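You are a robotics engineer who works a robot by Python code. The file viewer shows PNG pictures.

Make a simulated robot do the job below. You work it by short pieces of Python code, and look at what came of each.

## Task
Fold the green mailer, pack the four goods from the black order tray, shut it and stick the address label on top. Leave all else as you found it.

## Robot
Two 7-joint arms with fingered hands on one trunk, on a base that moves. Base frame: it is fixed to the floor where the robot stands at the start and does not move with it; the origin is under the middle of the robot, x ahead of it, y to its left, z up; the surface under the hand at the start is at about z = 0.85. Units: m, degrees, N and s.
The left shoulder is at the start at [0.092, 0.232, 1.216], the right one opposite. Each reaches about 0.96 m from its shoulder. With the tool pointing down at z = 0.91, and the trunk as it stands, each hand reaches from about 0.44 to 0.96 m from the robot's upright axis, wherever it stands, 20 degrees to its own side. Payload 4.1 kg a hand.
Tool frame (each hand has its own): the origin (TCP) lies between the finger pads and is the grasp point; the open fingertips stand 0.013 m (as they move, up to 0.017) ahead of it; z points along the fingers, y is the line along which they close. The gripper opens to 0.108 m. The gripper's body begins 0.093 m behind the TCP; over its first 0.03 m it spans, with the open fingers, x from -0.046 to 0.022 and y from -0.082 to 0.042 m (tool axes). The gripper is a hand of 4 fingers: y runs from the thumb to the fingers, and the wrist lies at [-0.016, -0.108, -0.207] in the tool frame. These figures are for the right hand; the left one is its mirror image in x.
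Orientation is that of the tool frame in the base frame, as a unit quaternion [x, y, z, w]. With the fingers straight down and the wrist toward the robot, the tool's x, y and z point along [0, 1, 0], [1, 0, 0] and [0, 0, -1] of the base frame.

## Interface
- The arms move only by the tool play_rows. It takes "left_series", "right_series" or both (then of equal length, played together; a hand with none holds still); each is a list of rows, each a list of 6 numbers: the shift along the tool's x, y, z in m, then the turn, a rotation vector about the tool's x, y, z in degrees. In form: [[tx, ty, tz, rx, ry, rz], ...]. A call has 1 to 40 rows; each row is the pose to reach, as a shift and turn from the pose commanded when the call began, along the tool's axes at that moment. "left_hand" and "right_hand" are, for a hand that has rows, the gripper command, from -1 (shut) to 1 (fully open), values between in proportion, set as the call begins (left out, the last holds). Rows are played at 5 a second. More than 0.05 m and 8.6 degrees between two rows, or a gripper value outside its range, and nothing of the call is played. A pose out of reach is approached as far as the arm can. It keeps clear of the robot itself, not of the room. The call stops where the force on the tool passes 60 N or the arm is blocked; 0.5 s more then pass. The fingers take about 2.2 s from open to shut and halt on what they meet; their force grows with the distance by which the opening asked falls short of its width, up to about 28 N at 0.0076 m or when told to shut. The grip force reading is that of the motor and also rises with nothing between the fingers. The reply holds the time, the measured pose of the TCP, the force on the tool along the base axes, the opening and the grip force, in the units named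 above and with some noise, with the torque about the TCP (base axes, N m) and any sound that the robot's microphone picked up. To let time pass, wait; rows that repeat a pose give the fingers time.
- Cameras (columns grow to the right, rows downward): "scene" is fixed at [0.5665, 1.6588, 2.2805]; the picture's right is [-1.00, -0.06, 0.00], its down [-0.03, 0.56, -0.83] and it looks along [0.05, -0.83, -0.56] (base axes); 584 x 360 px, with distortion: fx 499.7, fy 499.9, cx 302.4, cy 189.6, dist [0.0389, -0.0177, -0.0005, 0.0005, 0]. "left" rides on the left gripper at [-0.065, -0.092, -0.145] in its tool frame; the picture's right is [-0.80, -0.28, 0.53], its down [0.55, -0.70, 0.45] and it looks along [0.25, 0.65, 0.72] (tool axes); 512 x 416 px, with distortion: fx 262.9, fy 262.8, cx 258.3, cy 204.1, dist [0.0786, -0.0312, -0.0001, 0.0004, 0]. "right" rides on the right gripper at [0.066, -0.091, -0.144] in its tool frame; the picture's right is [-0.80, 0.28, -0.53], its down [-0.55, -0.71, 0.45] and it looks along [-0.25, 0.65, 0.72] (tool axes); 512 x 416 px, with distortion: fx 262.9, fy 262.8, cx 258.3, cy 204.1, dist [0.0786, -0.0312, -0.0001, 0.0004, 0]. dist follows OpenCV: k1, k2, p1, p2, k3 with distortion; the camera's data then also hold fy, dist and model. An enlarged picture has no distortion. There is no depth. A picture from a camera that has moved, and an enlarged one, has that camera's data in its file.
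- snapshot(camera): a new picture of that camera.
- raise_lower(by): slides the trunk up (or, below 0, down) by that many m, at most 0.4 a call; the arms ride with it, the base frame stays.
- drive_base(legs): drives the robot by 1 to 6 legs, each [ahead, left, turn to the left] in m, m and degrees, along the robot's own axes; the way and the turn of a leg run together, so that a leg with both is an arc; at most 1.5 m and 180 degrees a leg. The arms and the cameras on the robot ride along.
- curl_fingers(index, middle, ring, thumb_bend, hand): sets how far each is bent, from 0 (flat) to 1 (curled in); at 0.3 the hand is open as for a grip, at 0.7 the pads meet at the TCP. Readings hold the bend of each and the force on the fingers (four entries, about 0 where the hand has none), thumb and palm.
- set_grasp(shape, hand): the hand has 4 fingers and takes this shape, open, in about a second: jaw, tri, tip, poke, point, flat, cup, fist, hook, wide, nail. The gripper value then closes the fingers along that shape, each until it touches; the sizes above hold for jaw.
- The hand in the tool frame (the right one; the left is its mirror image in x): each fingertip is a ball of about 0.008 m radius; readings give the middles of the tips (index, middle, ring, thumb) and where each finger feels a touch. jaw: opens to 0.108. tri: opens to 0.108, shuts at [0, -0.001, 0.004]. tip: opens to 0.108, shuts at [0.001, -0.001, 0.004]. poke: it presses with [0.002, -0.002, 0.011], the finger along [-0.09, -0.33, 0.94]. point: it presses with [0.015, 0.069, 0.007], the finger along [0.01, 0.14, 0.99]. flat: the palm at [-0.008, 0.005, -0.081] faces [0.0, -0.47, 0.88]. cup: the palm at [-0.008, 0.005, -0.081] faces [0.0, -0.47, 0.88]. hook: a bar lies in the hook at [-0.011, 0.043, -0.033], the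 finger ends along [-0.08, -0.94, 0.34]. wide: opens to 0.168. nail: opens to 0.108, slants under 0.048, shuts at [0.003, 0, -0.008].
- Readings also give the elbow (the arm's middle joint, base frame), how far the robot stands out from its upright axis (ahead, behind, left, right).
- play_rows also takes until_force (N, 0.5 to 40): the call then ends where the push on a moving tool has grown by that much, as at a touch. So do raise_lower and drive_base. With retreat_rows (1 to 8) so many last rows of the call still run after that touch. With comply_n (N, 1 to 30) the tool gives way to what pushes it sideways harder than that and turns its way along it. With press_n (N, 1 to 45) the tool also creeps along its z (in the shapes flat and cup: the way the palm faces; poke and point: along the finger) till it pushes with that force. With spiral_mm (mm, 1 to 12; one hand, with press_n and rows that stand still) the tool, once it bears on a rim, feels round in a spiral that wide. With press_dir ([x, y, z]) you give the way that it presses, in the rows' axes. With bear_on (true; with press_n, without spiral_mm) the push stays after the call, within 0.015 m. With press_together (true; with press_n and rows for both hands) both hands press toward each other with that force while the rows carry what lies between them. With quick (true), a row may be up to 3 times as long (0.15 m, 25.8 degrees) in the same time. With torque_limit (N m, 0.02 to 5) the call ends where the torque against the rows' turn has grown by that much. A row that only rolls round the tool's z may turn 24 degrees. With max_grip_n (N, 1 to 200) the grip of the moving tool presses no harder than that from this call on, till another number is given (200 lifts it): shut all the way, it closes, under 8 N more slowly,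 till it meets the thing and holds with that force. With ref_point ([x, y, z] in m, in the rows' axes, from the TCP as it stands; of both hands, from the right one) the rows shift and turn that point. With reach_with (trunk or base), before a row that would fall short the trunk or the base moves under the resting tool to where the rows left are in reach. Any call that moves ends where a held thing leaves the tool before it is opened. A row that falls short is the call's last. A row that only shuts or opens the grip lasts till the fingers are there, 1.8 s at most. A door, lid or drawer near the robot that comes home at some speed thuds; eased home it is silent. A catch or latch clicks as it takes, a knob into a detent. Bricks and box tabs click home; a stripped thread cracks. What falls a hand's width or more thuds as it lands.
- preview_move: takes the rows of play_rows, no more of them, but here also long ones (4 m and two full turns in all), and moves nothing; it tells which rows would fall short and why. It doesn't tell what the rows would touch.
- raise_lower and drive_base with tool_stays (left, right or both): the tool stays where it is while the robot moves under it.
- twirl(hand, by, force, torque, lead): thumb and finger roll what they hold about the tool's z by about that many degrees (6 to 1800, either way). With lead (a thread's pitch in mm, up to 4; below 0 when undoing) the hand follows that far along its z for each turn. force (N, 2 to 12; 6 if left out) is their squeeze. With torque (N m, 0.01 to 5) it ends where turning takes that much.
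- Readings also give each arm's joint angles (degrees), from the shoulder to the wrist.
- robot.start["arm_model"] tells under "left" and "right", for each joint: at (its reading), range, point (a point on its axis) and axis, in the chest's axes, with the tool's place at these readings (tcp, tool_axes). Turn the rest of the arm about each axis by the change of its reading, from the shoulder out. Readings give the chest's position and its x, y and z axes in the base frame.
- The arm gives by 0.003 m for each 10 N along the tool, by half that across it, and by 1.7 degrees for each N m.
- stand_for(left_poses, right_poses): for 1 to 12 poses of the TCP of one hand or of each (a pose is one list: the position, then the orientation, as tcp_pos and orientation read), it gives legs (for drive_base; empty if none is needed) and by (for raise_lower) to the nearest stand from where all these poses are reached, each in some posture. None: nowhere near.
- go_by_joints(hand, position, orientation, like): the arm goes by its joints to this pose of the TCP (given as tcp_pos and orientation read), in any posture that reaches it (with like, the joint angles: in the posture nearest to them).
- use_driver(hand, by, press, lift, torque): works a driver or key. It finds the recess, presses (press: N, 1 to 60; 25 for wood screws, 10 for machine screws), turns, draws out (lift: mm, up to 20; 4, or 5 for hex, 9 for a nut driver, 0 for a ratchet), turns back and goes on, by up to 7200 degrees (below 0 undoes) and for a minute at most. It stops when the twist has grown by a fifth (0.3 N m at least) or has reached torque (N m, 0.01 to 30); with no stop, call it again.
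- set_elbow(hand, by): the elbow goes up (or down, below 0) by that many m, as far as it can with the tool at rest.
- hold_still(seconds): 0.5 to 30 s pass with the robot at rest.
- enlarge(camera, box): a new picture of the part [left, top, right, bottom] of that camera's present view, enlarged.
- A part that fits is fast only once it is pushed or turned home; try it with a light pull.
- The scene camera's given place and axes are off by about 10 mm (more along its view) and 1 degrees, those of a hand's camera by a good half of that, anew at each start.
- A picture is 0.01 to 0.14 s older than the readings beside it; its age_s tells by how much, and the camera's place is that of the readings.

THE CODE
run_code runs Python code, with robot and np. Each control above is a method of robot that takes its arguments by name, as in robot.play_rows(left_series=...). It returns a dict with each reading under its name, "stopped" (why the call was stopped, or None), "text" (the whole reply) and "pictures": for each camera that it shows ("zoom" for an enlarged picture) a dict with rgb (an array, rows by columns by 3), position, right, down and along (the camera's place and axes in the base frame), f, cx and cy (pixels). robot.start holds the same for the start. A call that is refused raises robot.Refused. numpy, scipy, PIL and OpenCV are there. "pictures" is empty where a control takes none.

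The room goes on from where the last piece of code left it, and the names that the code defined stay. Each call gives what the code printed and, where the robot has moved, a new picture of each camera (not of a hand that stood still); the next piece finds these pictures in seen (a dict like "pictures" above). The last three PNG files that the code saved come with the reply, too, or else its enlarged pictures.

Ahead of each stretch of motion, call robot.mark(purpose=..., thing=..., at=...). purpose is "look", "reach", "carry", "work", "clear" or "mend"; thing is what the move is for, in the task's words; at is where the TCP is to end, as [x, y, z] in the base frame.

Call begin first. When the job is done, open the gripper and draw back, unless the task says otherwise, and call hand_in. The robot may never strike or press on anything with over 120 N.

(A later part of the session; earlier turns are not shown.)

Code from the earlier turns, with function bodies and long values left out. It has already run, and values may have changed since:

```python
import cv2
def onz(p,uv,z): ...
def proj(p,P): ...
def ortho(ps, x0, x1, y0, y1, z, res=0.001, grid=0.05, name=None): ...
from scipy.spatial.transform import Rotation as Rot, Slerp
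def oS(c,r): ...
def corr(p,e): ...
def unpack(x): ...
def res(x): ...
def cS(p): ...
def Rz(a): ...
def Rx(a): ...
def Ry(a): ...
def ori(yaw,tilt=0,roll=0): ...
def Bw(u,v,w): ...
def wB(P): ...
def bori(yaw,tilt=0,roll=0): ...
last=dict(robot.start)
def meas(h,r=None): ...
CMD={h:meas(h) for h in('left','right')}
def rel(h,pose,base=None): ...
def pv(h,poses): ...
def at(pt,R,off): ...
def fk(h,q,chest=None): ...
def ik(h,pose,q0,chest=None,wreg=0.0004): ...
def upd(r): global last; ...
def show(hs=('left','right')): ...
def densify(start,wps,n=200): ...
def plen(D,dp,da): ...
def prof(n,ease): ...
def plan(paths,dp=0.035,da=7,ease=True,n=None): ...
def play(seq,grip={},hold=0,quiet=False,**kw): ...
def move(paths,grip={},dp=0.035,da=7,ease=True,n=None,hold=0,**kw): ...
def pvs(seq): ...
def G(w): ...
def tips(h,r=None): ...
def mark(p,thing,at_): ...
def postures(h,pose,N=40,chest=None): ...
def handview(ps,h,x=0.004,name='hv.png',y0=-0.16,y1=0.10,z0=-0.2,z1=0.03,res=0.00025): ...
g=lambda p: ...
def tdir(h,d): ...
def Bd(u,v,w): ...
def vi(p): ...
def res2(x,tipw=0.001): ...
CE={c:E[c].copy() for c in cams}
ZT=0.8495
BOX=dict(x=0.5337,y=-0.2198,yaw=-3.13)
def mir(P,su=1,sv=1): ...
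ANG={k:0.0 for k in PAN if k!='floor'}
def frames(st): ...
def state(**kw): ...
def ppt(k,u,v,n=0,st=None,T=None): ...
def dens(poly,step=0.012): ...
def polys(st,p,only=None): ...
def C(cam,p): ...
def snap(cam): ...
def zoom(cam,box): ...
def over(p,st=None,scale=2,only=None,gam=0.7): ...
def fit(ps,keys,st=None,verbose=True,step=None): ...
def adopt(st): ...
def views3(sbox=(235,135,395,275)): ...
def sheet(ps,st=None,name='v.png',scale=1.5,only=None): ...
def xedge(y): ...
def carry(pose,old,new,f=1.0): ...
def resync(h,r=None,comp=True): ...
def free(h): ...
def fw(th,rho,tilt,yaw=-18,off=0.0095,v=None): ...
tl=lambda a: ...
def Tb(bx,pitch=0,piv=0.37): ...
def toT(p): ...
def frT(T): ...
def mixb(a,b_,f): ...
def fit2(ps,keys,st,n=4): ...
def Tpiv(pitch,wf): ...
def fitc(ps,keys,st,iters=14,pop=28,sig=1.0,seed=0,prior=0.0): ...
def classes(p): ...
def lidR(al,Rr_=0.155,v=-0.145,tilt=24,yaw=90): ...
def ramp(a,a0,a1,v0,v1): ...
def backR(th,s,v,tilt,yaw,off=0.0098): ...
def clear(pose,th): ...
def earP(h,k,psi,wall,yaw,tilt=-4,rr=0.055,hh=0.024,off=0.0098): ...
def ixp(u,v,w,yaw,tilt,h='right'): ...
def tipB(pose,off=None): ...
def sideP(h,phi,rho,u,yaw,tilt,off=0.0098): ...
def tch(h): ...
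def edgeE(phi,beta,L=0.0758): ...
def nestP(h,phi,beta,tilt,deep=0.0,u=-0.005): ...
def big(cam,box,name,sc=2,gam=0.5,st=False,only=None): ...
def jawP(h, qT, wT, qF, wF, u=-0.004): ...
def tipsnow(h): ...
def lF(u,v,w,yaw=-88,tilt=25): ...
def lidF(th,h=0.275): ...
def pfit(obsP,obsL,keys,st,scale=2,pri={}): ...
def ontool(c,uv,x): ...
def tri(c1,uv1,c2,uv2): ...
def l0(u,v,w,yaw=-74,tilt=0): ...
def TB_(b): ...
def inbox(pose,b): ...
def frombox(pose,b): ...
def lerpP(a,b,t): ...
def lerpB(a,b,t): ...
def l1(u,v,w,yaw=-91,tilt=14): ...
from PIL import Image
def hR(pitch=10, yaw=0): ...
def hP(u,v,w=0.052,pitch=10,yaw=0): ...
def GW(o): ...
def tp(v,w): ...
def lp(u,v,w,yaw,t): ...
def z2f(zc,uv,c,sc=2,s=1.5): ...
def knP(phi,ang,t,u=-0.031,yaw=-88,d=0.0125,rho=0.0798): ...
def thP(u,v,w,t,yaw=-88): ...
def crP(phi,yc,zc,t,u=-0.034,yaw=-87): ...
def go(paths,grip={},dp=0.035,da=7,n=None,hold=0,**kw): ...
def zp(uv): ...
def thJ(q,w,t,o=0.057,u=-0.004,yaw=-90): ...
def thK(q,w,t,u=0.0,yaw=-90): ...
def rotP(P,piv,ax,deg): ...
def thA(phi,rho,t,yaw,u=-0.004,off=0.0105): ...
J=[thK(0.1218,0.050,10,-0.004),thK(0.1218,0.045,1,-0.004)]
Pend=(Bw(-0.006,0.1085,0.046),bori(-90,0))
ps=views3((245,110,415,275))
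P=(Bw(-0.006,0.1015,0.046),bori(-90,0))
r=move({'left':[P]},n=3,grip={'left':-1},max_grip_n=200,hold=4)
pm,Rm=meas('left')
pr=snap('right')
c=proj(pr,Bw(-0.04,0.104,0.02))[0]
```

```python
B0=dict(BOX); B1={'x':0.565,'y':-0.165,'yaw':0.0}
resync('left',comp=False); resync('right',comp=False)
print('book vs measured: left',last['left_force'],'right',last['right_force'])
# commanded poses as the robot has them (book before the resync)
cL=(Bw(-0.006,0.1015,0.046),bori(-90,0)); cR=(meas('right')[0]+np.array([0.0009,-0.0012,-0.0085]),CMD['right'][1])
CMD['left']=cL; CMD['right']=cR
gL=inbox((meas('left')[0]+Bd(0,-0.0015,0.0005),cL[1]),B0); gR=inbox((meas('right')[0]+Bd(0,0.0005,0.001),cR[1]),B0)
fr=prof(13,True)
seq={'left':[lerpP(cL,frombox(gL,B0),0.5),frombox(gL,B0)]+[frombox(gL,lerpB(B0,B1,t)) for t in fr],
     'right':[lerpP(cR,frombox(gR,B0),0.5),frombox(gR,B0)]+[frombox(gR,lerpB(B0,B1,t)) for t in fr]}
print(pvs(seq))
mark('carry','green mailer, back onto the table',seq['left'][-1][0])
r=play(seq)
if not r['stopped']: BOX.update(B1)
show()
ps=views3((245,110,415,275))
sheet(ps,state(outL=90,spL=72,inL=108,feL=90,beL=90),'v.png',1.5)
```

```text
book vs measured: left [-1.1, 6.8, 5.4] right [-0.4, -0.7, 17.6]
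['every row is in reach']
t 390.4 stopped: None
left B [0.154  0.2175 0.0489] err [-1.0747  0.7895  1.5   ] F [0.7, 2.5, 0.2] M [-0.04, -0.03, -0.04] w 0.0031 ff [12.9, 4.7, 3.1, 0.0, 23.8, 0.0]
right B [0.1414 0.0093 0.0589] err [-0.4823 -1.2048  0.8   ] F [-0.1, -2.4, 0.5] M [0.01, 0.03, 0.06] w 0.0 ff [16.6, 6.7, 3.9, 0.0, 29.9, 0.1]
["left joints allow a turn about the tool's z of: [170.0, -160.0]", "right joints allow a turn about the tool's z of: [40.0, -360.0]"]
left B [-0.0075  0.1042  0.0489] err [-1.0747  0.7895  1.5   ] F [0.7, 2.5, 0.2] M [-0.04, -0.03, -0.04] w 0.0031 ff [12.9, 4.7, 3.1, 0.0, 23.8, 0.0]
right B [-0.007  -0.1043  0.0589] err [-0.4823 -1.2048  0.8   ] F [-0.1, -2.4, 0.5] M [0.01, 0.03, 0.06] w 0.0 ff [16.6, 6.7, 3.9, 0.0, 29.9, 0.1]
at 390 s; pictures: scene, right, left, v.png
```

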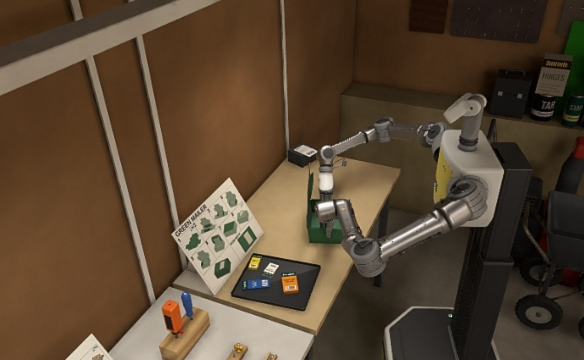

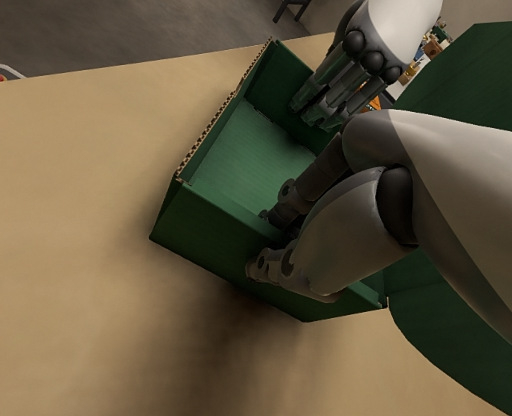

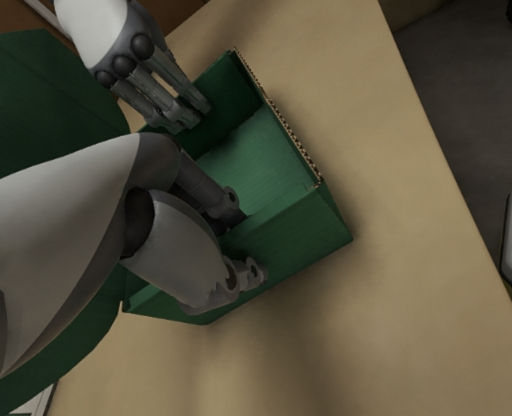

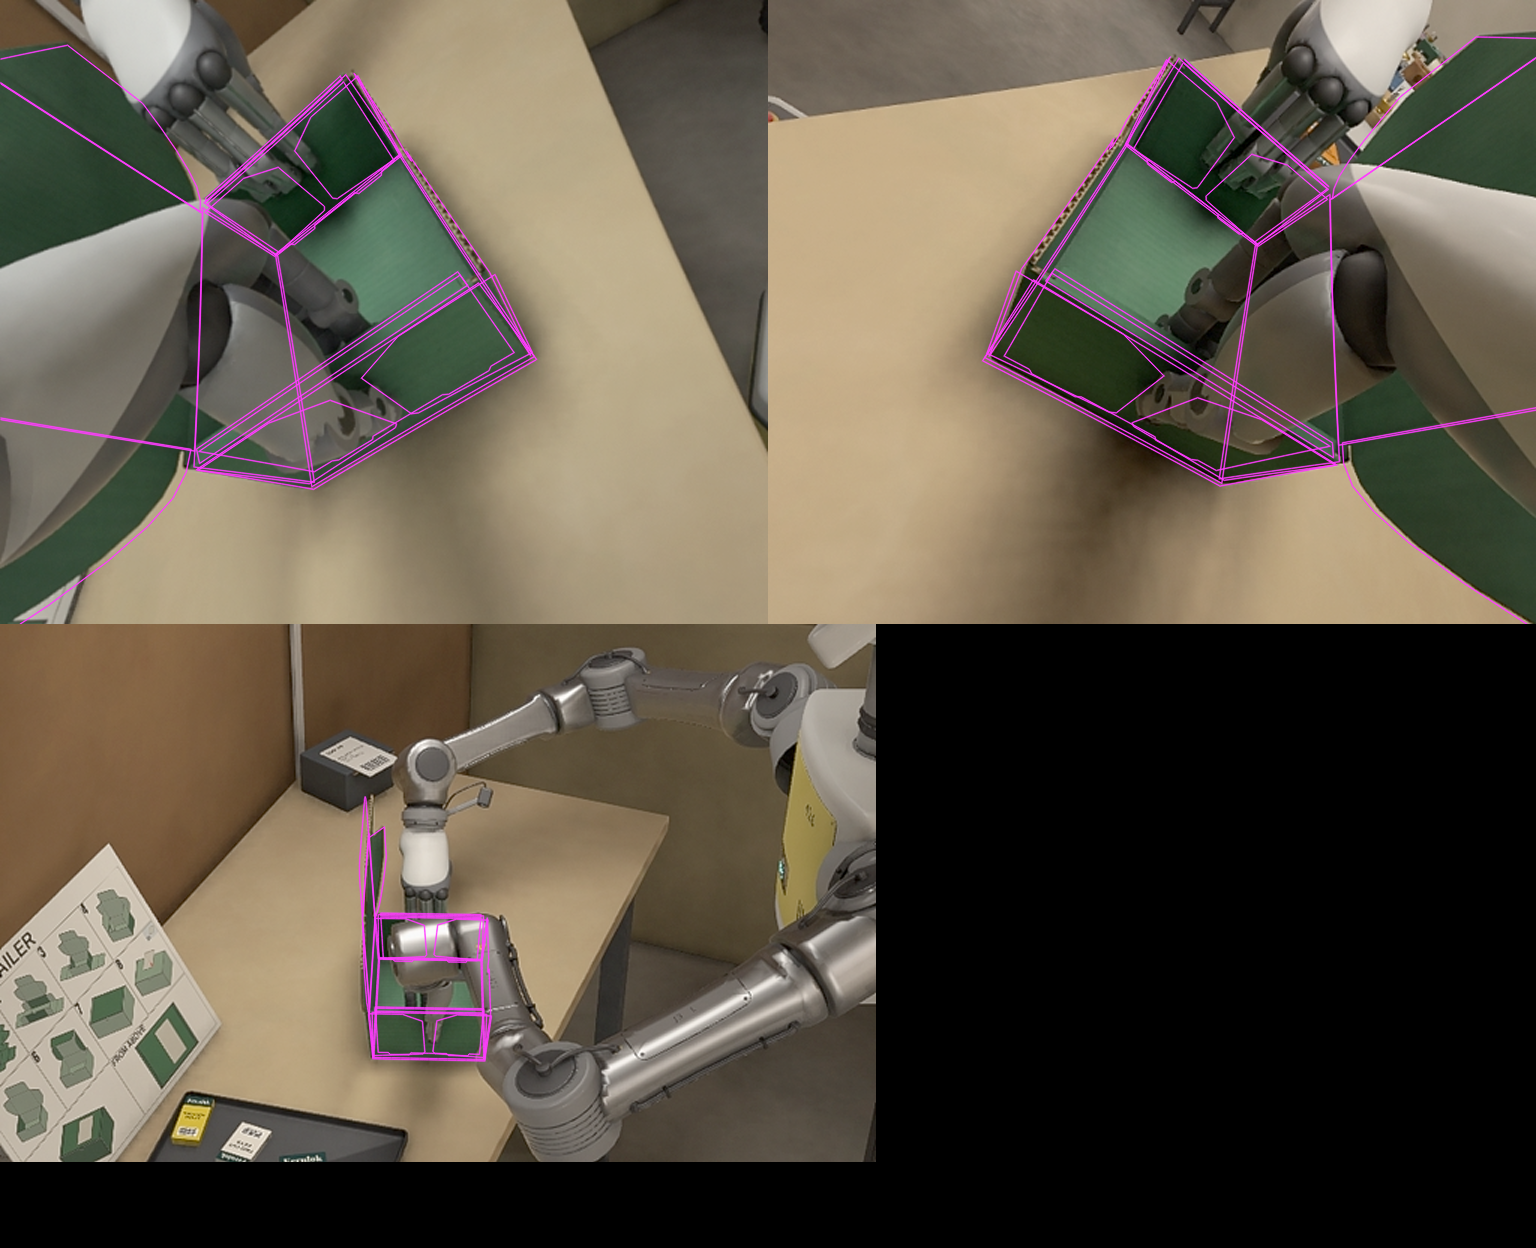

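```python
ANG.update(outL=90,spL=72,inL=108,feL=90,beL=90,front=85.4,back=86.5)
pLd=(CMD['left'][0]+np.array([0,0,-0.016]),CMD['left'][1])
pR=CMD['right']; Q1=(Bw(-0.012,-0.106,0.10),bori(90,0)); Q2=(Bw(-0.03,-0.10,0.125),bori(90,10))
mark('reach','top of the left wall of the green mailer',Bw(-0.033,0.0145,0.085))
s2=plan({'right':[Q1,Q2]},dp=0.025)['right']
seqR=[pR]*3+s2; seqL=[lerpP(CMD['left'],pLd,min(1,(i+1)/4)) for i in range(len(seqR))]
r=play({'left':seqL,'right':seqR},grip={'right':G(0.045)})
assert not r['stopped']
r=upd(robot.set_grasp(shape='flat',hand='right'))
r=upd(robot.curl_fingers(middle=0.93,ring=0.93,hand='right')); free('right')
topR=(Bw(-0.033,0.0145,0.078),bori(90,14))
r=move({'right':[(Bw(-0.033,-0.03,0.105),bori(90,14)),topR]},dp=0.02)
print(last['right_fingertips'],last['right_bend'],np.round(wB(tips('right')[0]),4)); show(['left'])
pm,Rm=meas('left'); print([None if t is None else np.round(wB(pm+Rm@np.array(t)),4) for t in tch('left')])
sheet([snap('left'),snap('right')],False,'v.png',1.8)
```

```text
t 393.3 stopped: None
left B [-0.0057  0.1033  0.0453] err [ 0.7253 -0.1105 13.9   ] F [-5.3, 3.6, 27.8] M [0.15, 0.09, -0.02] w 0.0048 ff [16.7, 7.4, 2.1, 0.0, 30.4, 0.0]
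right B [-0.0302 -0.1     0.1239] err [-0.2  0.  -1.1] F [-1.1, -0.3, 0.4] M [-0.01, 0.03, -0.02] w 0.045 ff [0.0, 0.1, 0.0, 0.0, 0.1, 0.0]
["left joints allow a turn about the tool's z of: [170.0, -120.0]", "right joints allow a turn about the tool's z of: [50.0, -290.0]", 'heard: click, click']
t 397.6 stopped: None
right B [-0.0323  0.0151  0.0793] err [0.7 0.6 1.3] F [0.0, -0.5, 0.5] M [0.0, 0.01, 0.03] w 0.0352 ff [0.0, 0.0, 0.1, 0.1, 0.0, 0.1]
["right joints allow a turn about the tool's z of: [40.0, -360.0]"]
[[0.0135, 0.1039, -0.0255], [-0.0107, -0.0193, -0.0344], [-0.0264, -0.0222, -0.0351], [0.0145, 0.0541, -0.0303]] [0.0, 0.87, 0.86, 0.31] [-0.0457  0.1098  0.129 ]
left B [-0.0057  0.1033  0.0452] err [ 0.7253 -0.1105 13.8   ] F [-4.7, 4.1, 26.5] M [0.17, 0.03, -0.01] w 0.0048 ff [16.8, 7.5, 2.3, 0.0, 30.0, 0.0]
[array([-0.014 ,  0.1061,  0.0405]), array([0.0056, 0.1042, 0.0417]), array([0.0215, 0.1038, 0.0461]), array([-0.0054,  0.1143,  0.0437])]
at 398 s; pictures: scene, right, v.png
```

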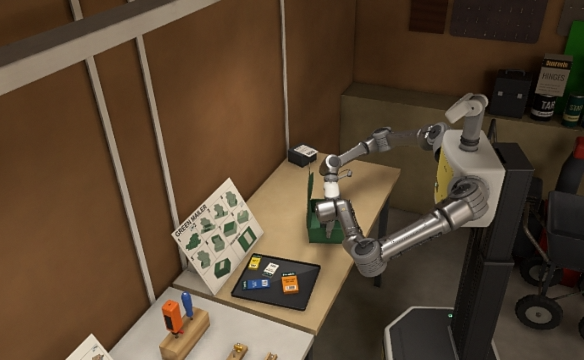

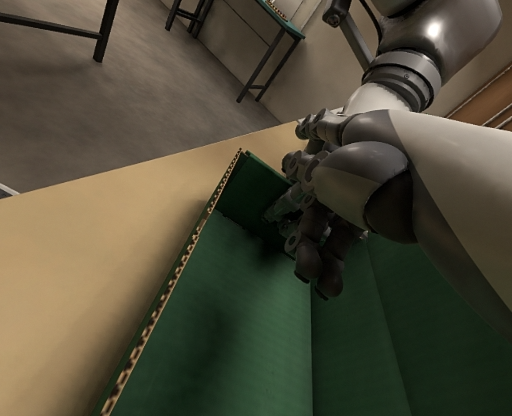

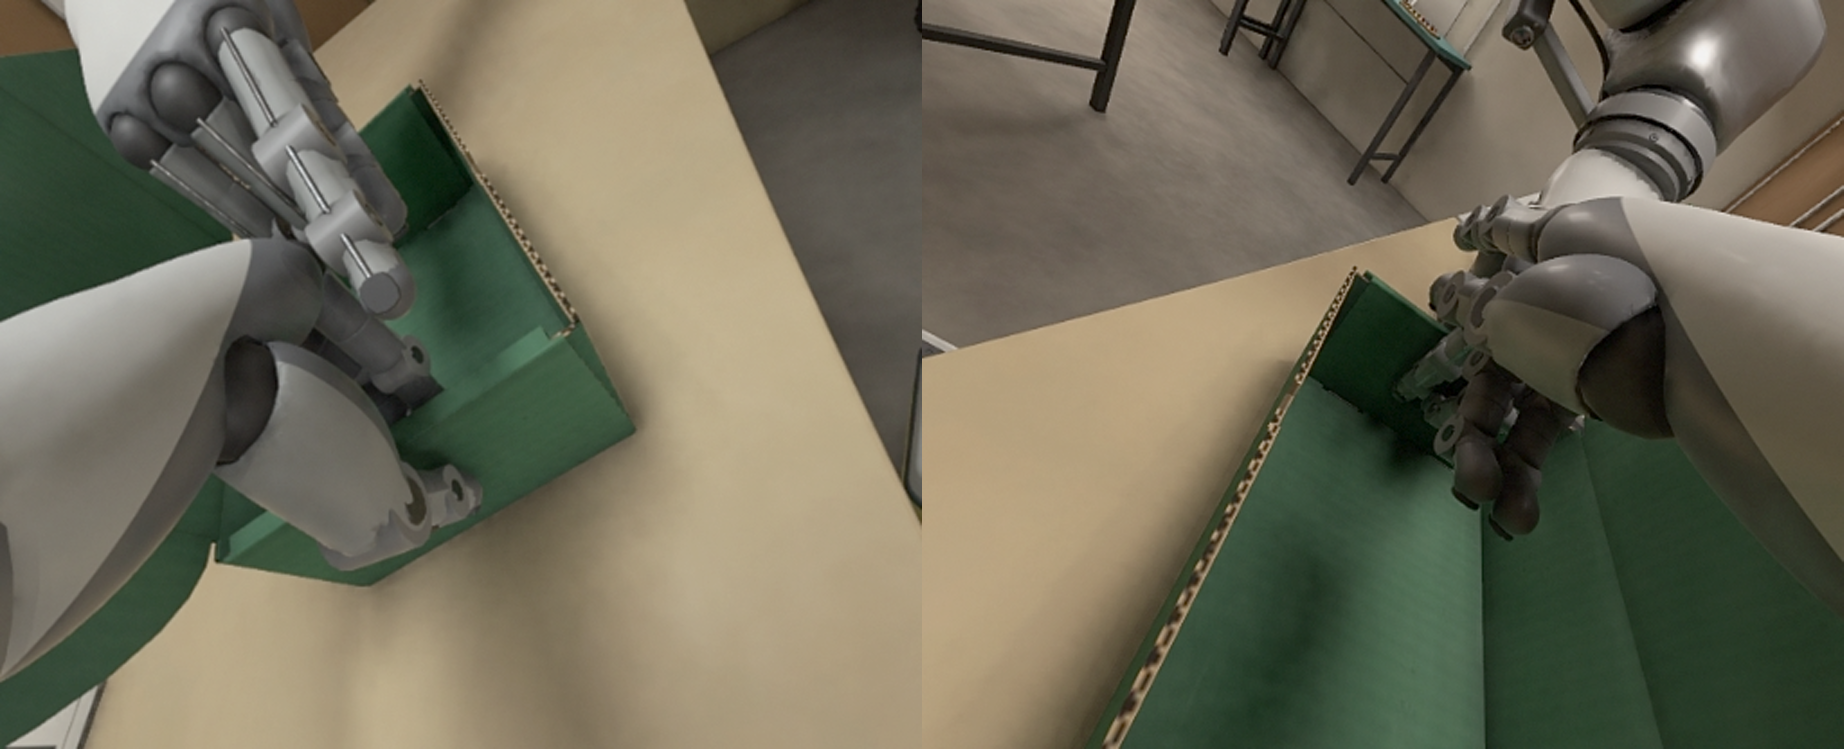

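```python
import inspect
ANG['spL']=90; ANG['inL']=91
s0=snap('scene'); l0=snap('left'); r0=snap('right')
Image.fromarray(cv2.resize(s0['rgb'],None,fx=2.5,fy=2.5,interpolation=cv2.INTER_CUBIC)).save('a.png')
sheet([l0,r0],False,'b.png',1.7)
zt=big('scene',(205,130,325,220),'c.png',sc=2,gam=0.6)
print(zt['rgb'].shape)
print(proj(s0,[[0.59,0.09,0.85],[0.645,0.34,0.85],[0.94,0.27,0.85],[0.885,0.025,0.85]]))
print(last['text'])
```

```text
(359, 584, 3)
[[320.5501 265.016 ]
 [304.6339 310.1538]
 [230.1054 294.6421]
 [252.4567 253.2602]]
time: 397.6
left_tcp_pos: [0.5593, -0.0617, 0.8947]
left_orientation: [1.0, 0.002, 0.004, 0.003]
left_force: [-4.7, 4.1, 26.5]
left_moment: [0.17, 0.03, -0.01]
left_grip_width: 0.0048
left_finger_force: 27.6
left_shape: jaw
left_bend: [0.71, 0.71, 0.71, 0.6]
left_finger forces: [16.8, 7.5, 2.3, 0.0, 30.0, 0.0]
left_fingertips: [[-0.0096, 0.0027, 0.0039], [0.0107, 0.0041, 0.0034], [0.0269, 0.0048, -0.0012], [-0.001, -0.0166, 0.001]]
left_touch: [[-0.0083, -0.0029, 0.0046], [0.0113, -0.0009, 0.0036], [0.0272, -0.0004, -0.0007], [0.0003, -0.011, 0.0014]]
left_joint angles: [60.5, 32.3, -71.5, 103.0, 73.7, -51.3, -12.4]
left_elbow: [0.4189, 0.3519, 1.1342]
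right_tcp_pos: [0.5327, -0.1499, 0.9288]
right_orientation: [0.0, 0.993, 0.121, -0.001]
right_force: [0.0, -0.5, 0.5]
right_moment: [0.0, 0.01, 0.03]
right_grip_width: 0.0352
right_finger_force: 0.0
right_shape: fingers
right_bend: [0.0, 0.87, 0.86, 0.31]
right_finger forces: [0.0, 0.0, 0.1, 0.1, 0.0, 0.1]
right_fingertips: [[0.0135, 0.1039, -0.0255], [-0.0107, -0.0193, -0.0344], [-0.0264, -0.0222, -0.0351], [0.0145, 0.0541, -0.0303]]
right_joint angles: [38.3, 56.0, -50.3, 91.7, -65.9, 56.1, 108.5]
right_elbow: [0.2937, -0.5178, 1.1182]
right joints allow a turn about the tool's z of: [40.0, -360.0]
trunk travel left (down, up): [-0.779, 0.161]
robot x, y, heading: [-0.0019, -0.0008, -0.2]
stands out: [0.624, 0.289, 0.416, 0.599]
chest position: [0.0026, 0.0002, 1.2698]
chest axes: [[1.0, 0.0, -0.0012], [0.0, 1.0, 0.0003], [0.0012, -0.0003, 1.0]]
at 398 s; pictures: a.png, b.png, c.png
```

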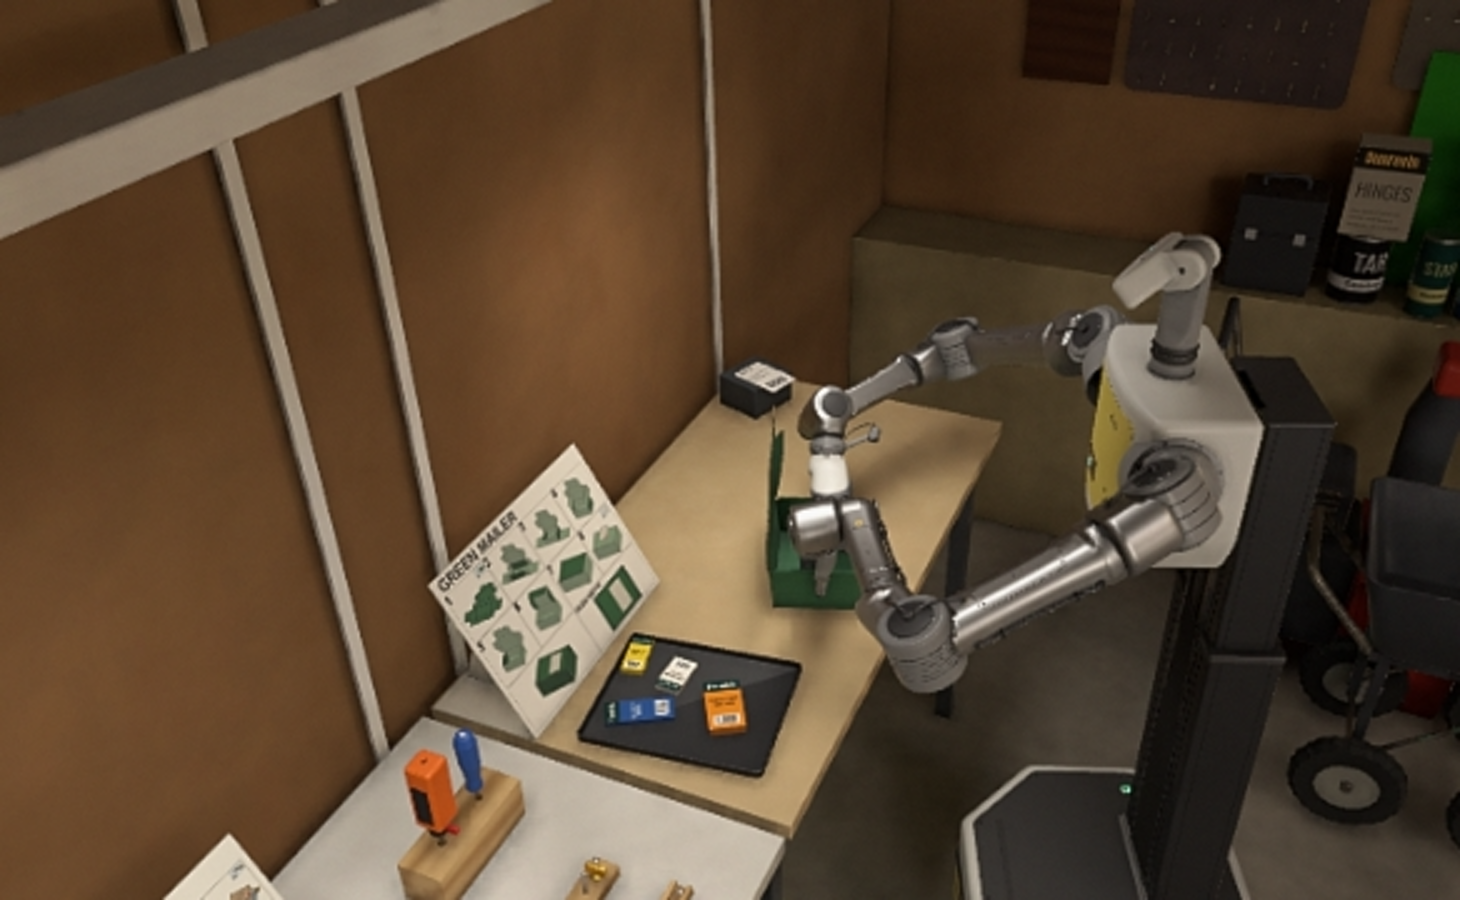

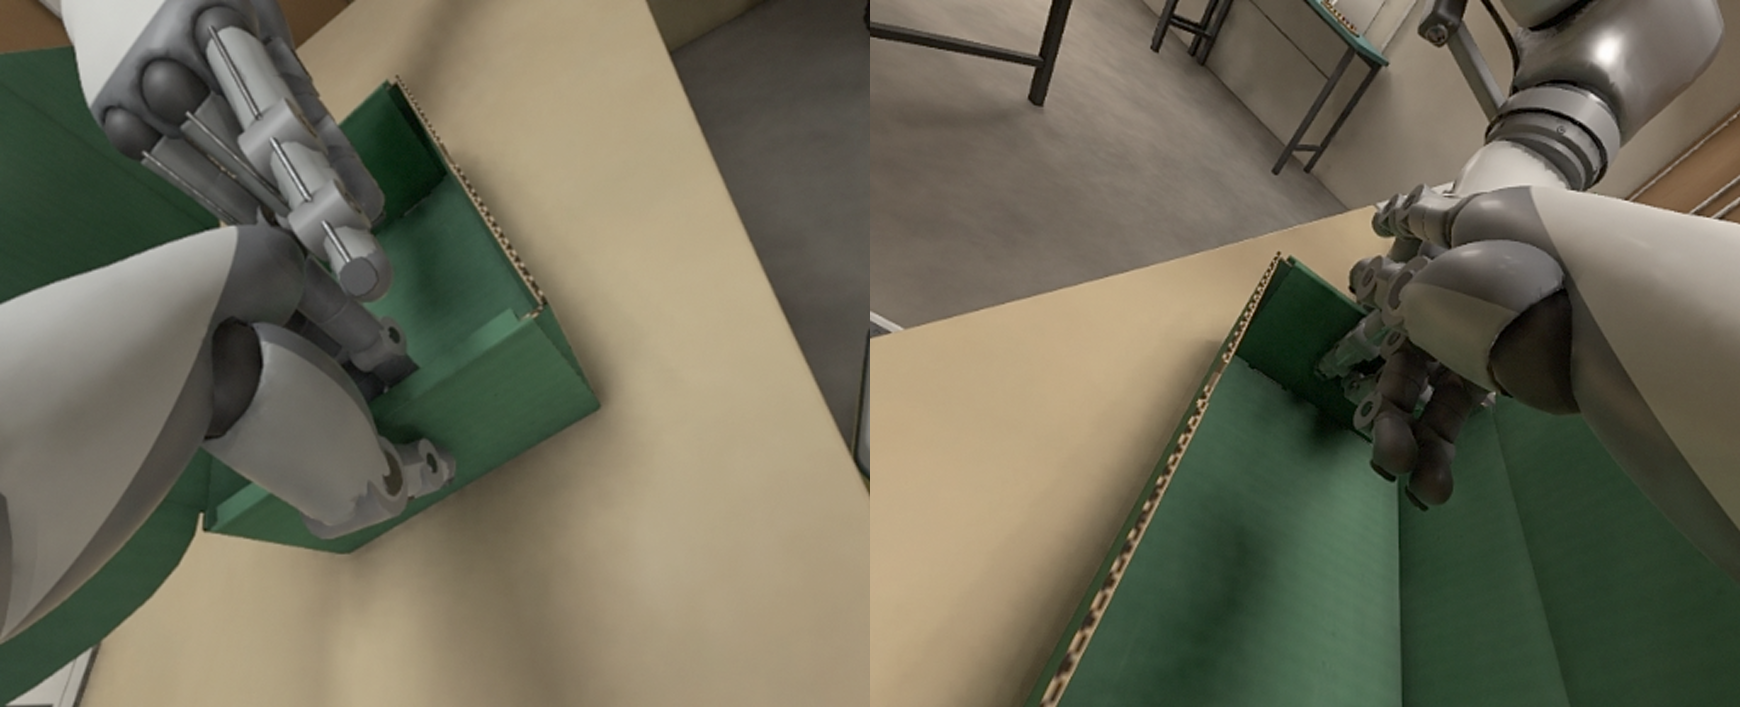

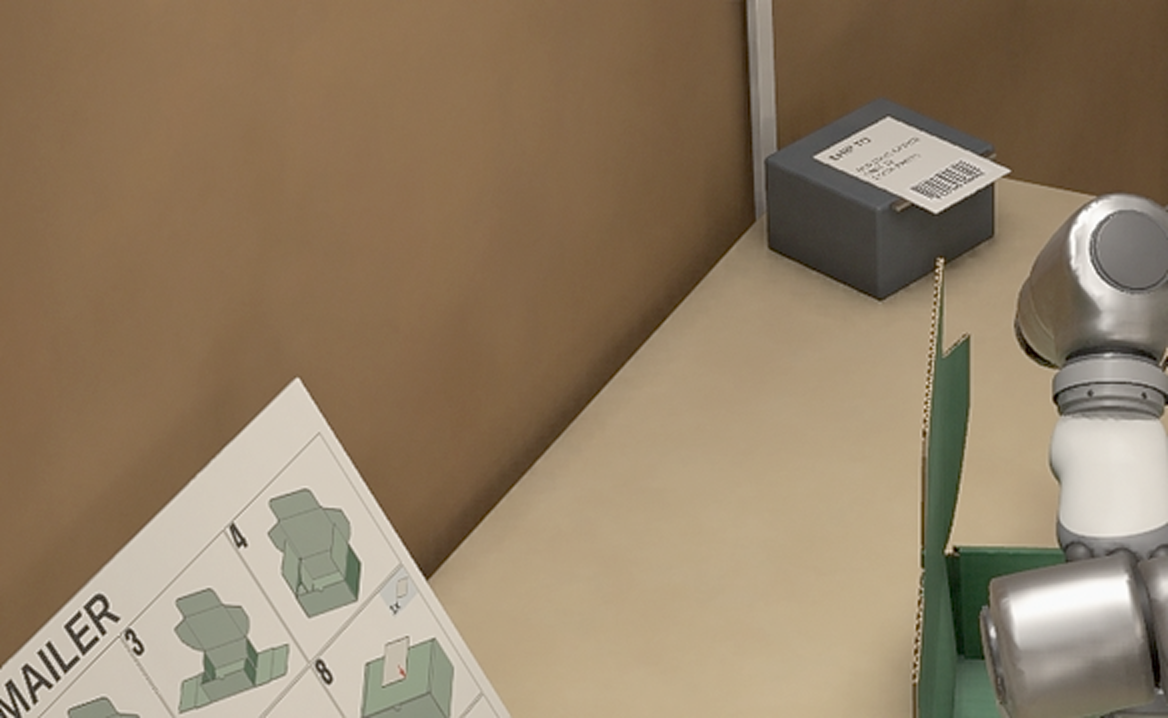

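```python
zt=big('scene',(225,245,325,315),'a.png',sc=3,gam=0.6)
zs=[zoom('scene',(225,245,325,315)) for _ in range(4)]
zt['rgb']=np.mean([z['rgb'].astype(float) for z in zs],0).astype(np.uint8)
print(zt['rgb'].shape)
im=ortho([zt],0.55,0.98,-0.02,0.38,0.865,res=0.0004,grid=0.05,name='b.png')
```

```text
(359, 584, 3)
at 398 s; pictures: a.png, b.png
```

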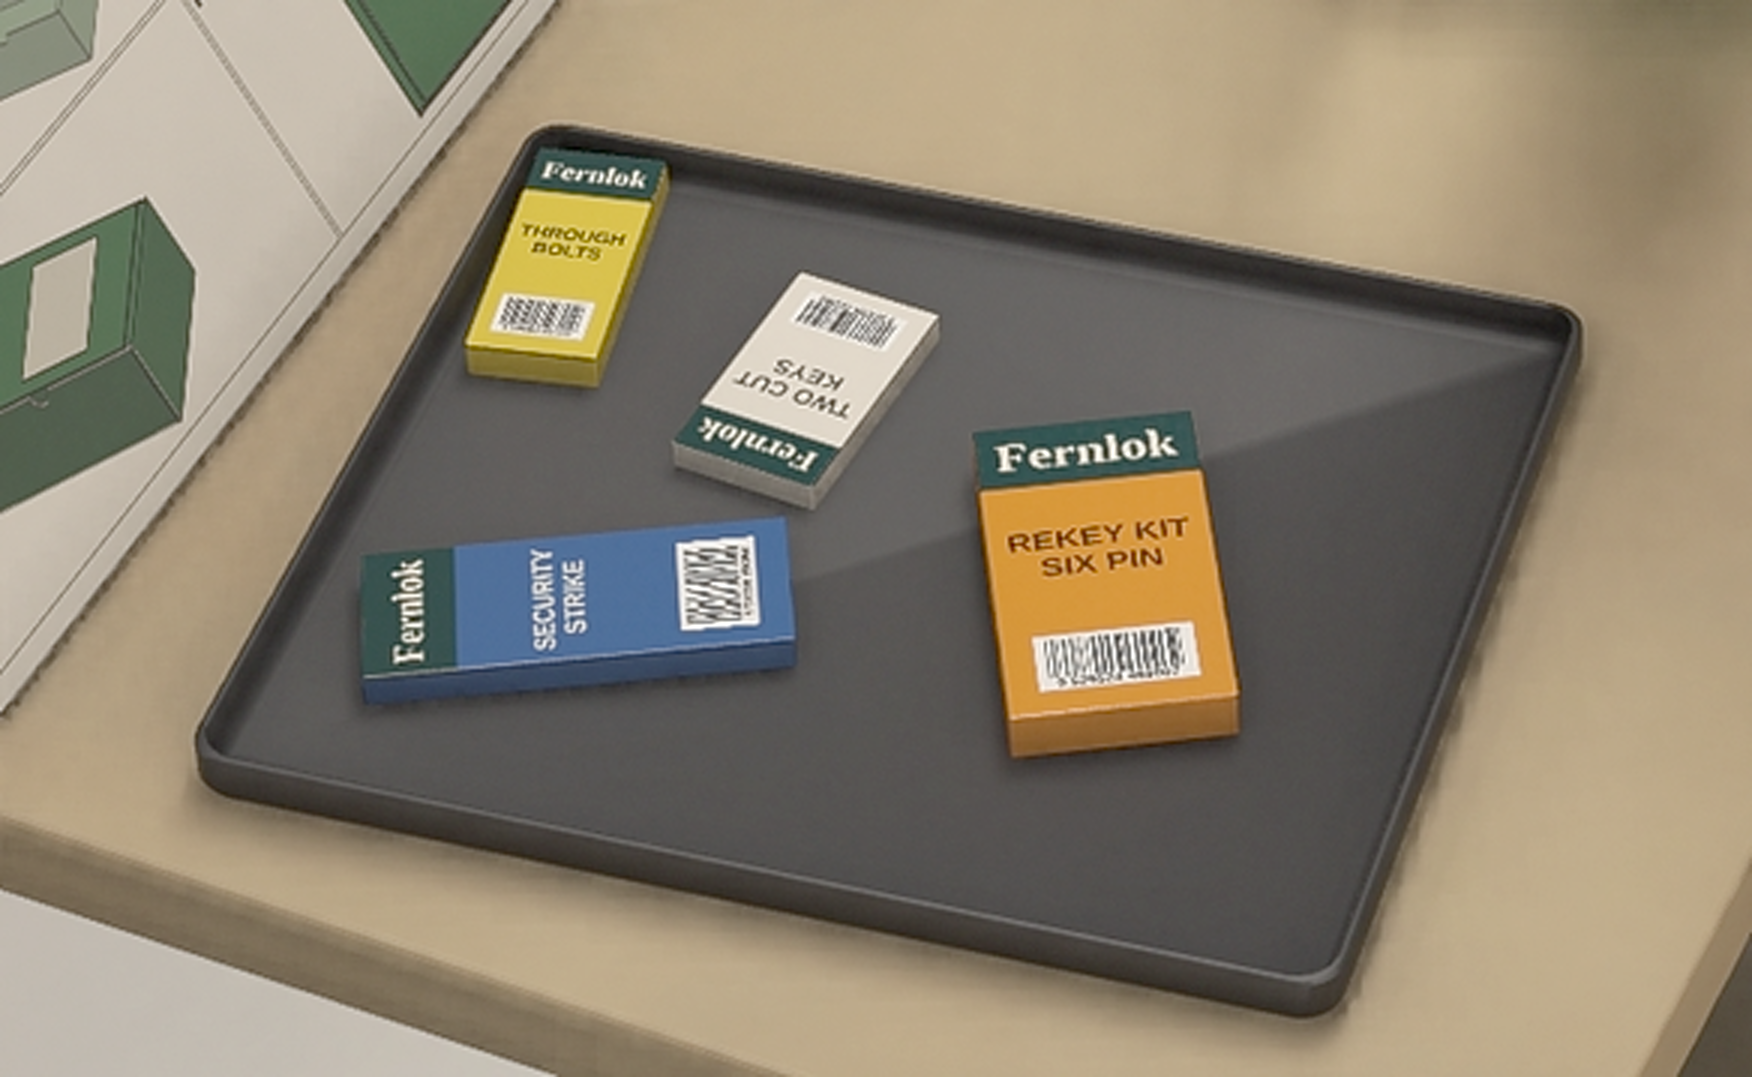

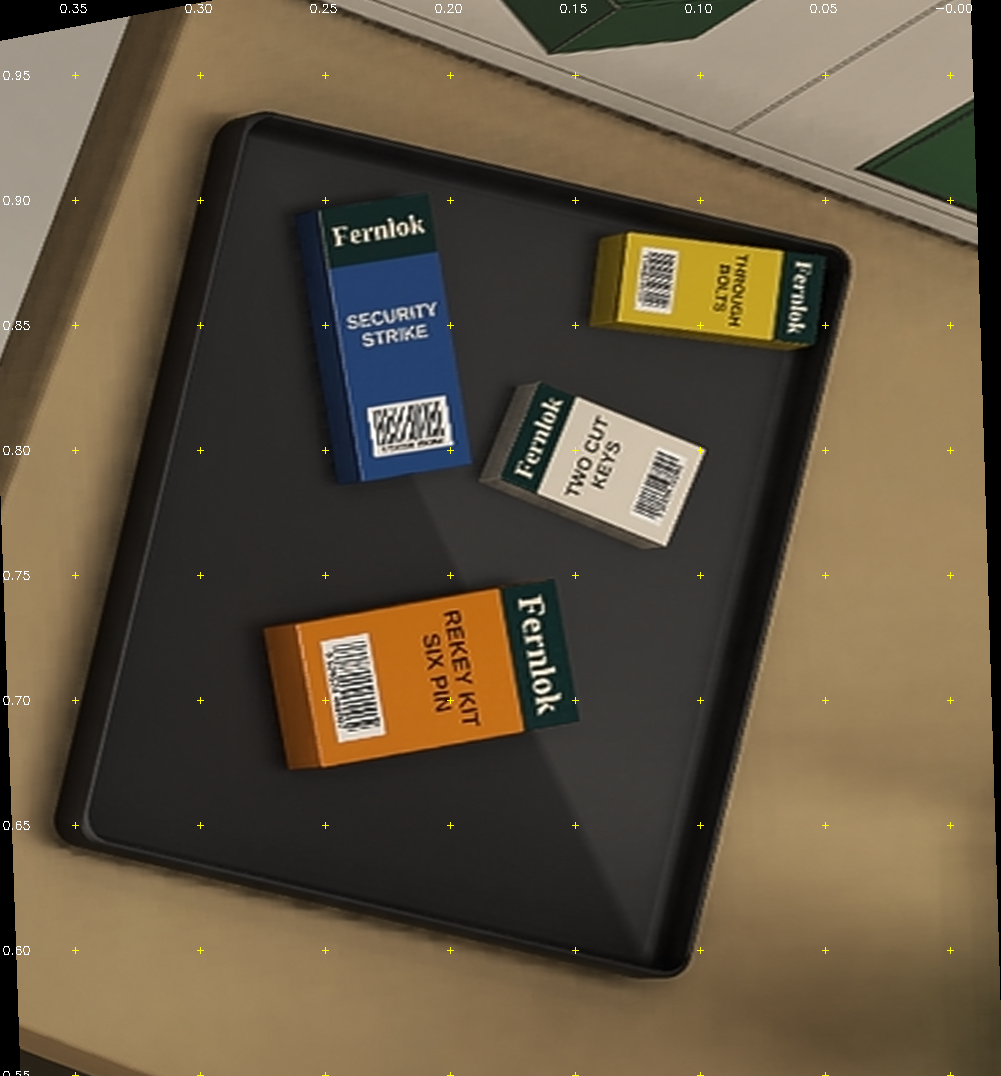

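```python
def px(q,sc=3): return (np.array(q,float)+0.5)/sc-0.5
from scipy.optimize import least_squares
gd={'yellow':([(541,149),(667,162),(600,360),(466,346)],{3:(468,373),2:(597,387)}),
'white':([(802,272),(940,313),(815,487),(673,443)],{3:(675,465),2:(812,508)}),
'blue':([(361,556),(786,517),(795,636),(363,678)],{3:(366,703),2:(796,665)}),
'orange':([(974,432),(1190,411),(1239,692),(1008,718)],{3:(1012,757),2:(1238,733)})}
ZF=ZT+0.003
def gcorn(g,top=True):
    x,y,a,L,W,H=g; c,s=np.cos(np.radians(a)),np.sin(np.radians(a))
    return np.array([[x+c*i*L/2-s*j*W/2,y+s*i*L/2+c*j*W/2,ZF+(H if top else 0)] for i,j in((1,-1),(-1,-1),(-1,1),(1,1))])
GD={}
for k,(tp,bt) in gd.items():
    P=onz(zt,px(tp),ZF+0.012); c=P.mean(0); d=P[0]-P[1]
    x0=[c[0],c[1],np.degrees(np.arctan2(d[1],d[0])),np.linalg.norm(d),np.linalg.norm(P[2]-P[1]),0.012]
    def res(g):
        r=[(proj(zt,gcorn(g))-px(tp)).ravel()]
        for i,q in bt.items(): r.append((proj(zt,gcorn(g,False)[i])-px([q])).ravel())
        return np.concatenate(r)
    s=least_squares(res,x0,x_scale=[.01,.01,5,.01,.01,.01]); GD[k]=s.x; print(k,np.round(s.x,4),np.abs(s.fun).max().round(2))
    print(gcorn(s.x).round(4)[:,:2].tolist())
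# tray rim
for z in (0.860,0.864,0.868):
    print(z,onz(zt,px([(205,735),(535,135),(570,127),(1560,305),(1340,965),(1300,978),(230,765)]),z).round(4)[:,:2].tolist())
print(onz(zt,px([(1300,1016),(232,797)]),ZT).round(4))
print(CE)
```

```text
yellow [ 0.8648  0.0891 -6.8274  0.0361  0.0802  0.0096] 1.01
[[0.878, 0.0471], [0.8421, 0.0514], [0.8517, 0.1311], [0.8876, 0.1268]]
white [  0.795    0.1338 -21.8671   0.0417   0.073    0.0076] 0.81
[[0.8007, 0.0922], [0.7621, 0.1077], [0.7893, 0.1754], [0.8279, 0.1599]]
blue [0.8459 0.2192 9.2443 0.1102 0.0438 0.0096] 0.36
[[0.9038, 0.2064], [0.795, 0.1887], [0.788, 0.232], [0.8967, 0.2497]]
orange [ 0.7107  0.2064 10.0308  0.0578  0.1039  0.0141] 0.52
[[0.7483, 0.1603], [0.6913, 0.1502], [0.6732, 0.2526], [0.7302, 0.2627]]
0.86 [[0.9342, 0.2694], [0.8807, 0.0391], [0.8714, 0.0355], [0.5951, 0.0993], [0.6435, 0.3367], [0.653, 0.3413], [0.9261, 0.2795]]
0.864 [[0.9331, 0.2733], [0.8798, 0.0437], [0.8706, 0.04], [0.595, 0.1037], [0.6433, 0.3404], [0.6528, 0.345], [0.9251, 0.2834]]
0.868 [[0.9321, 0.2772], [0.8789, 0.0482], [0.8697, 0.0446], [0.5949, 0.108], [0.643, 0.3441], [0.6525, 0.3486], [0.9241, 0.2872]]
[[0.6531 0.3439 0.8495]
 [0.9265 0.2803 0.8495]]
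{'scene': array([ 0.0039, -0.004 ,  0.0096,  0.0039, -0.0041,  0.018 ]), 'left': array([ 0.0055, -0.0009, -0.0124, -0.0013,  0.0058,  0.0024]), 'right': array([-0.0032,  0.0053, -0.0009, -0.0014, -0.0005,  0.0033])}
at 398 s; pictures: none, as the robot has not moved
```

```python
z2=big('scene',(244,248,272,274),'a.png',sc=2.5,gam=0.45)
print(z2['rgb'].shape)
```

```text
(359, 584, 3)
at 398 s; pictures: a.png
```

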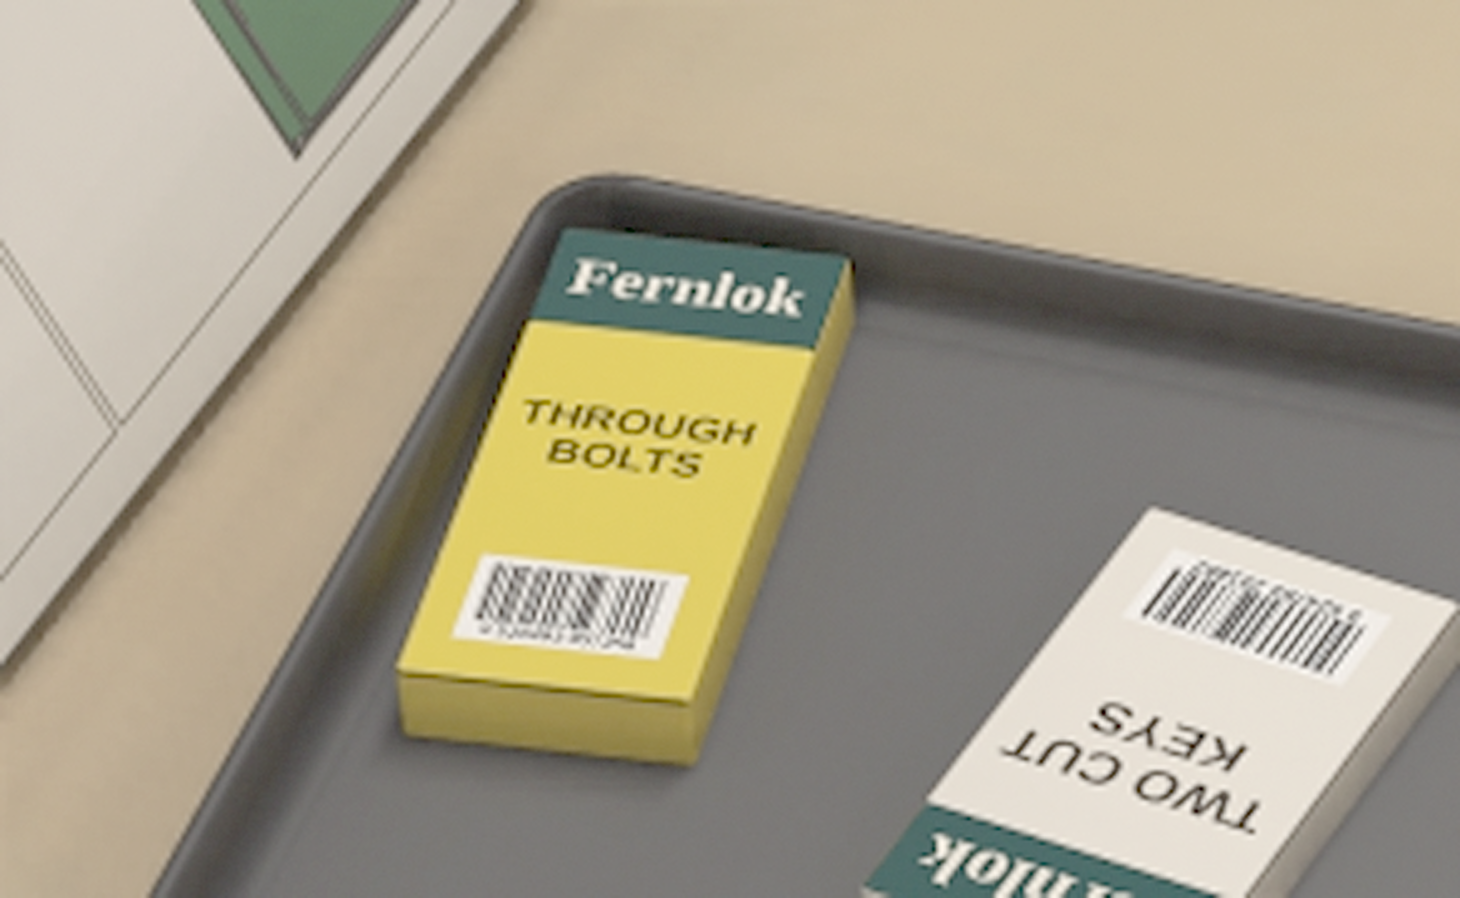

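```python
def gpose(k,dz=0.0,tilt=0):
    x,y,a,L,W,H=GD[k]
    yaw=a if L<W else a-90
    return (np.array([x,y,ZF+0.017+dz]),ori(yaw,tilt))
for k in GD:
    print(k,gpose(k)[0].round(3), pv('left',[(Bw(0,0.15,0.13),bori(-90)),gpose(k,0.08),gpose(k)]).split('\n')[:3])
for P in [(Bw(0,-0.03,0.02),bori(-90)),(Bw(0,0.04,0.02),bori(-90)),(Bw(0,0,0.02),bori(0))]:
    print(pv('left',[(Bw(0,0.1,0.13),bori(-90)),P]).split('\n')[:2])
def q7(P): return [float(x) for x in P[0]]+[float(x) for x in Rot.from_matrix(P[1]).as_quat()]
print(robot.stand_for(left_poses=[q7(gpose(k)) for k in GD]+[q7((Bw(0,-0.03,0.02),bori(-90)))])['text'])
```

```text
yellow [0.865 0.089 0.87 ] ['every row is in reach', 'left fingertips at the last pose, as now bent (base frame): [[0.866, 0.081, 0.868], [0.869, 0.101, 0.869], [0.872, 0.117, 0.873], [0.848, 0.092, 0.871]]']
white [0.795 0.134 0.87 ] ['every row is in reach', 'left fingertips at the last pose, as now bent (base frame): [[0.793, 0.126, 0.867], [0.802, 0.144, 0.868], [0.808, 0.158, 0.873], [0.779, 0.141, 0.87]]']
blue [0.846 0.219 0.87 ] ['left hand would fall short: row 2, 3 (row 2: the arm is stretched; short by 0.051 m and 1.0 degrees; no clear posture reaches the last pose from here; it does with the base 0.1 m ahead and 0.0 to the left and the trunk moved by -0.15; with reach_with the robot looks for a place from which the rows are in reach)', 'left fingertips at the last pose, as now bent (base frame): [[0.836, 0.216, 0.868], [0.856, 0.218, 0.869], [0.872, 0.22, 0.873], [0.842, 0.236, 0.871]]']
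orange [0.711 0.206 0.87 ] ['every row is in reach', 'left fingertips at the last pose, as now bent (base frame): [[0.714, 0.199, 0.867], [0.712, 0.219, 0.868], [0.71, 0.235, 0.872], [0.694, 0.205, 0.87]]']
['every row is in reach', 'left fingertips at the last pose, as now bent (base frame): [[0.555, -0.197, 0.867], [0.575, -0.198, 0.868], [0.591, -0.199, 0.872], [0.564, -0.178, 0.87]]']
['every row is in reach', 'left fingertips at the last pose, as now bent (base frame): [[0.555, -0.127, 0.867], [0.575, -0.128, 0.868], [0.591, -0.129, 0.872], [0.564, -0.108, 0.87]]']
['every row is in reach', 'left fingertips at the last pose, as now bent (base frame): [[0.567, -0.173, 0.867], [0.568, -0.153, 0.868], [0.569, -0.137, 0.872], [0.548, -0.164, 0.87]]']
legs: [[0.225, 0.0, 0.0]]
by: 0.0
at 398 s; pictures: scene
```

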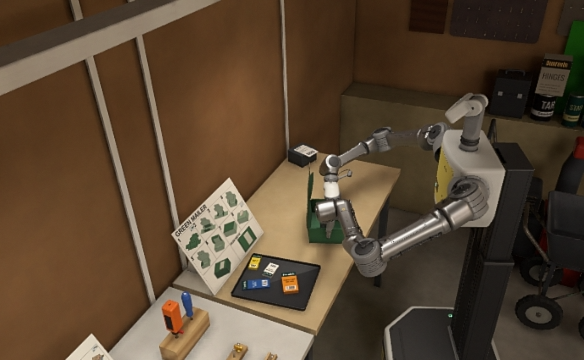

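```python
print(ori(-90,0,15).round(2))
x,y,a,L,W,H=GD['blue']
for lean in (10,13,16,20):
  for back in (0,0.012):
    R=ori(a-90,0,lean)
    p=np.array([x-back,y,ZF+0.017])
    print(lean,back,pv('left',[(Bw(0,0.15,0.13),bori(-90)),(p+[-0.03,0,0.06],R),(p,R)]).split('\n')[0][:150])
for lean in (10,16,20):
    print(pv('left',[(Bw(0,0.15,0.13),bori(-90,0,lean)),(Bw(0,0.04,0.13),bori(-90,0,lean)),(Bw(0,0.04,0.02),bori(-90,0,lean))]).split('\n')[0])
print(robot.start['text'][:3000])
```

```text
[[ 0.97  0.    0.26]
 [ 0.   -1.    0.  ]
 [ 0.26  0.   -0.97]]
10 0 left hand would fall short: row 3 (row 3: the arm is stretched; short by 0.034 m and 0.0 degrees; the last pose is in reach with the trunk moved by -0
10 0.012 left hand would fall short: row 3 (row 3: the arm is stretched; short by 0.018 m and 0.0 degrees; the last pose is in reach with the trunk moved by -0
13 0 left hand would fall short: row 3 (row 3: the arm is stretched; short by 0.019 m and 0.0 degrees; the last pose is in reach with the trunk moved by -0
13 0.012 every row is in reach
16 0 every row is in reach
16 0.012 every row is in reach
20 0 every row is in reach
20 0.012 every row is in reach
every row is in reach
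every row is in reach
every row is in reach
time: 0.0
left_tcp_pos: [0.6715, -0.0575, 1.1158]
left_orientation: [0.707, 0.707, -0.001, -0.002]
left_force: [0.9, 0.2, 0.2]
left_moment: [-0.01, -0.03, 0.01]
left_grip_width: 0.1077
left_finger_force: 0.0
left_shape: jaw
left_bend: [0.3, 0.3, 0.3, 0.3]
left_finger forces: [0.1, 0.0, 0.0, 0.0, 0.0, 0.0]
left_fingertips: [[-0.0085, 0.0615, 0.0045], [0.0102, 0.0613, 0.0038], [0.0279, 0.0618, 0.0001], [0.0066, -0.0608, 0.0015]]
left_joint angles: [93.8, 31.9, -70.5, 101.1, 61.3, -90.7, 87.6]
left_elbow: [0.4669, 0.29, 1.2702]
right_tcp_pos: [0.4205, -0.527, 1.041]
right_orientation: [0.707, 0.707, 0.0, -0.001]
right_force: [-0.1, 0.2, 0.6]
right_moment: [-0.02, 0.0, 0.0]
right_grip_width: 0.1077
right_finger_force: 0.1
right_shape: jaw
right_bend: [0.3, 0.3, 0.3, 0.3]
right_finger forces: [0.0, 0.0, 0.1, 0.0, 0.0, 0.0]
right_fingertips: [[0.0098, 0.0602, 0.0042], [-0.0098, 0.0621, 0.004], [-0.0279, 0.0625, 0.0], [-0.0074, -0.0613, 0.0018]]
right_joint angles: [16.9, 137.4, -60.2, 124.4, -10.4, 6.9, 126.2]
right_elbow: [0.039, -0.5184, 1.4536]
trunk travel left (down, up): [-0.7, 0.24]
robot x, y, heading: [-0.0019, -0.0008, -0.2]
stands out: [0.754, 0.289, 0.339, 0.637]
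chest position: [0.0038, -0.0029, 1.1937]
chest axes: [[1.0, 0.0, -0.0033], [0.0, 1.0, 0.002], [0.0033, -0.002, 1.0]]
at 398 s; pictures: scene
```

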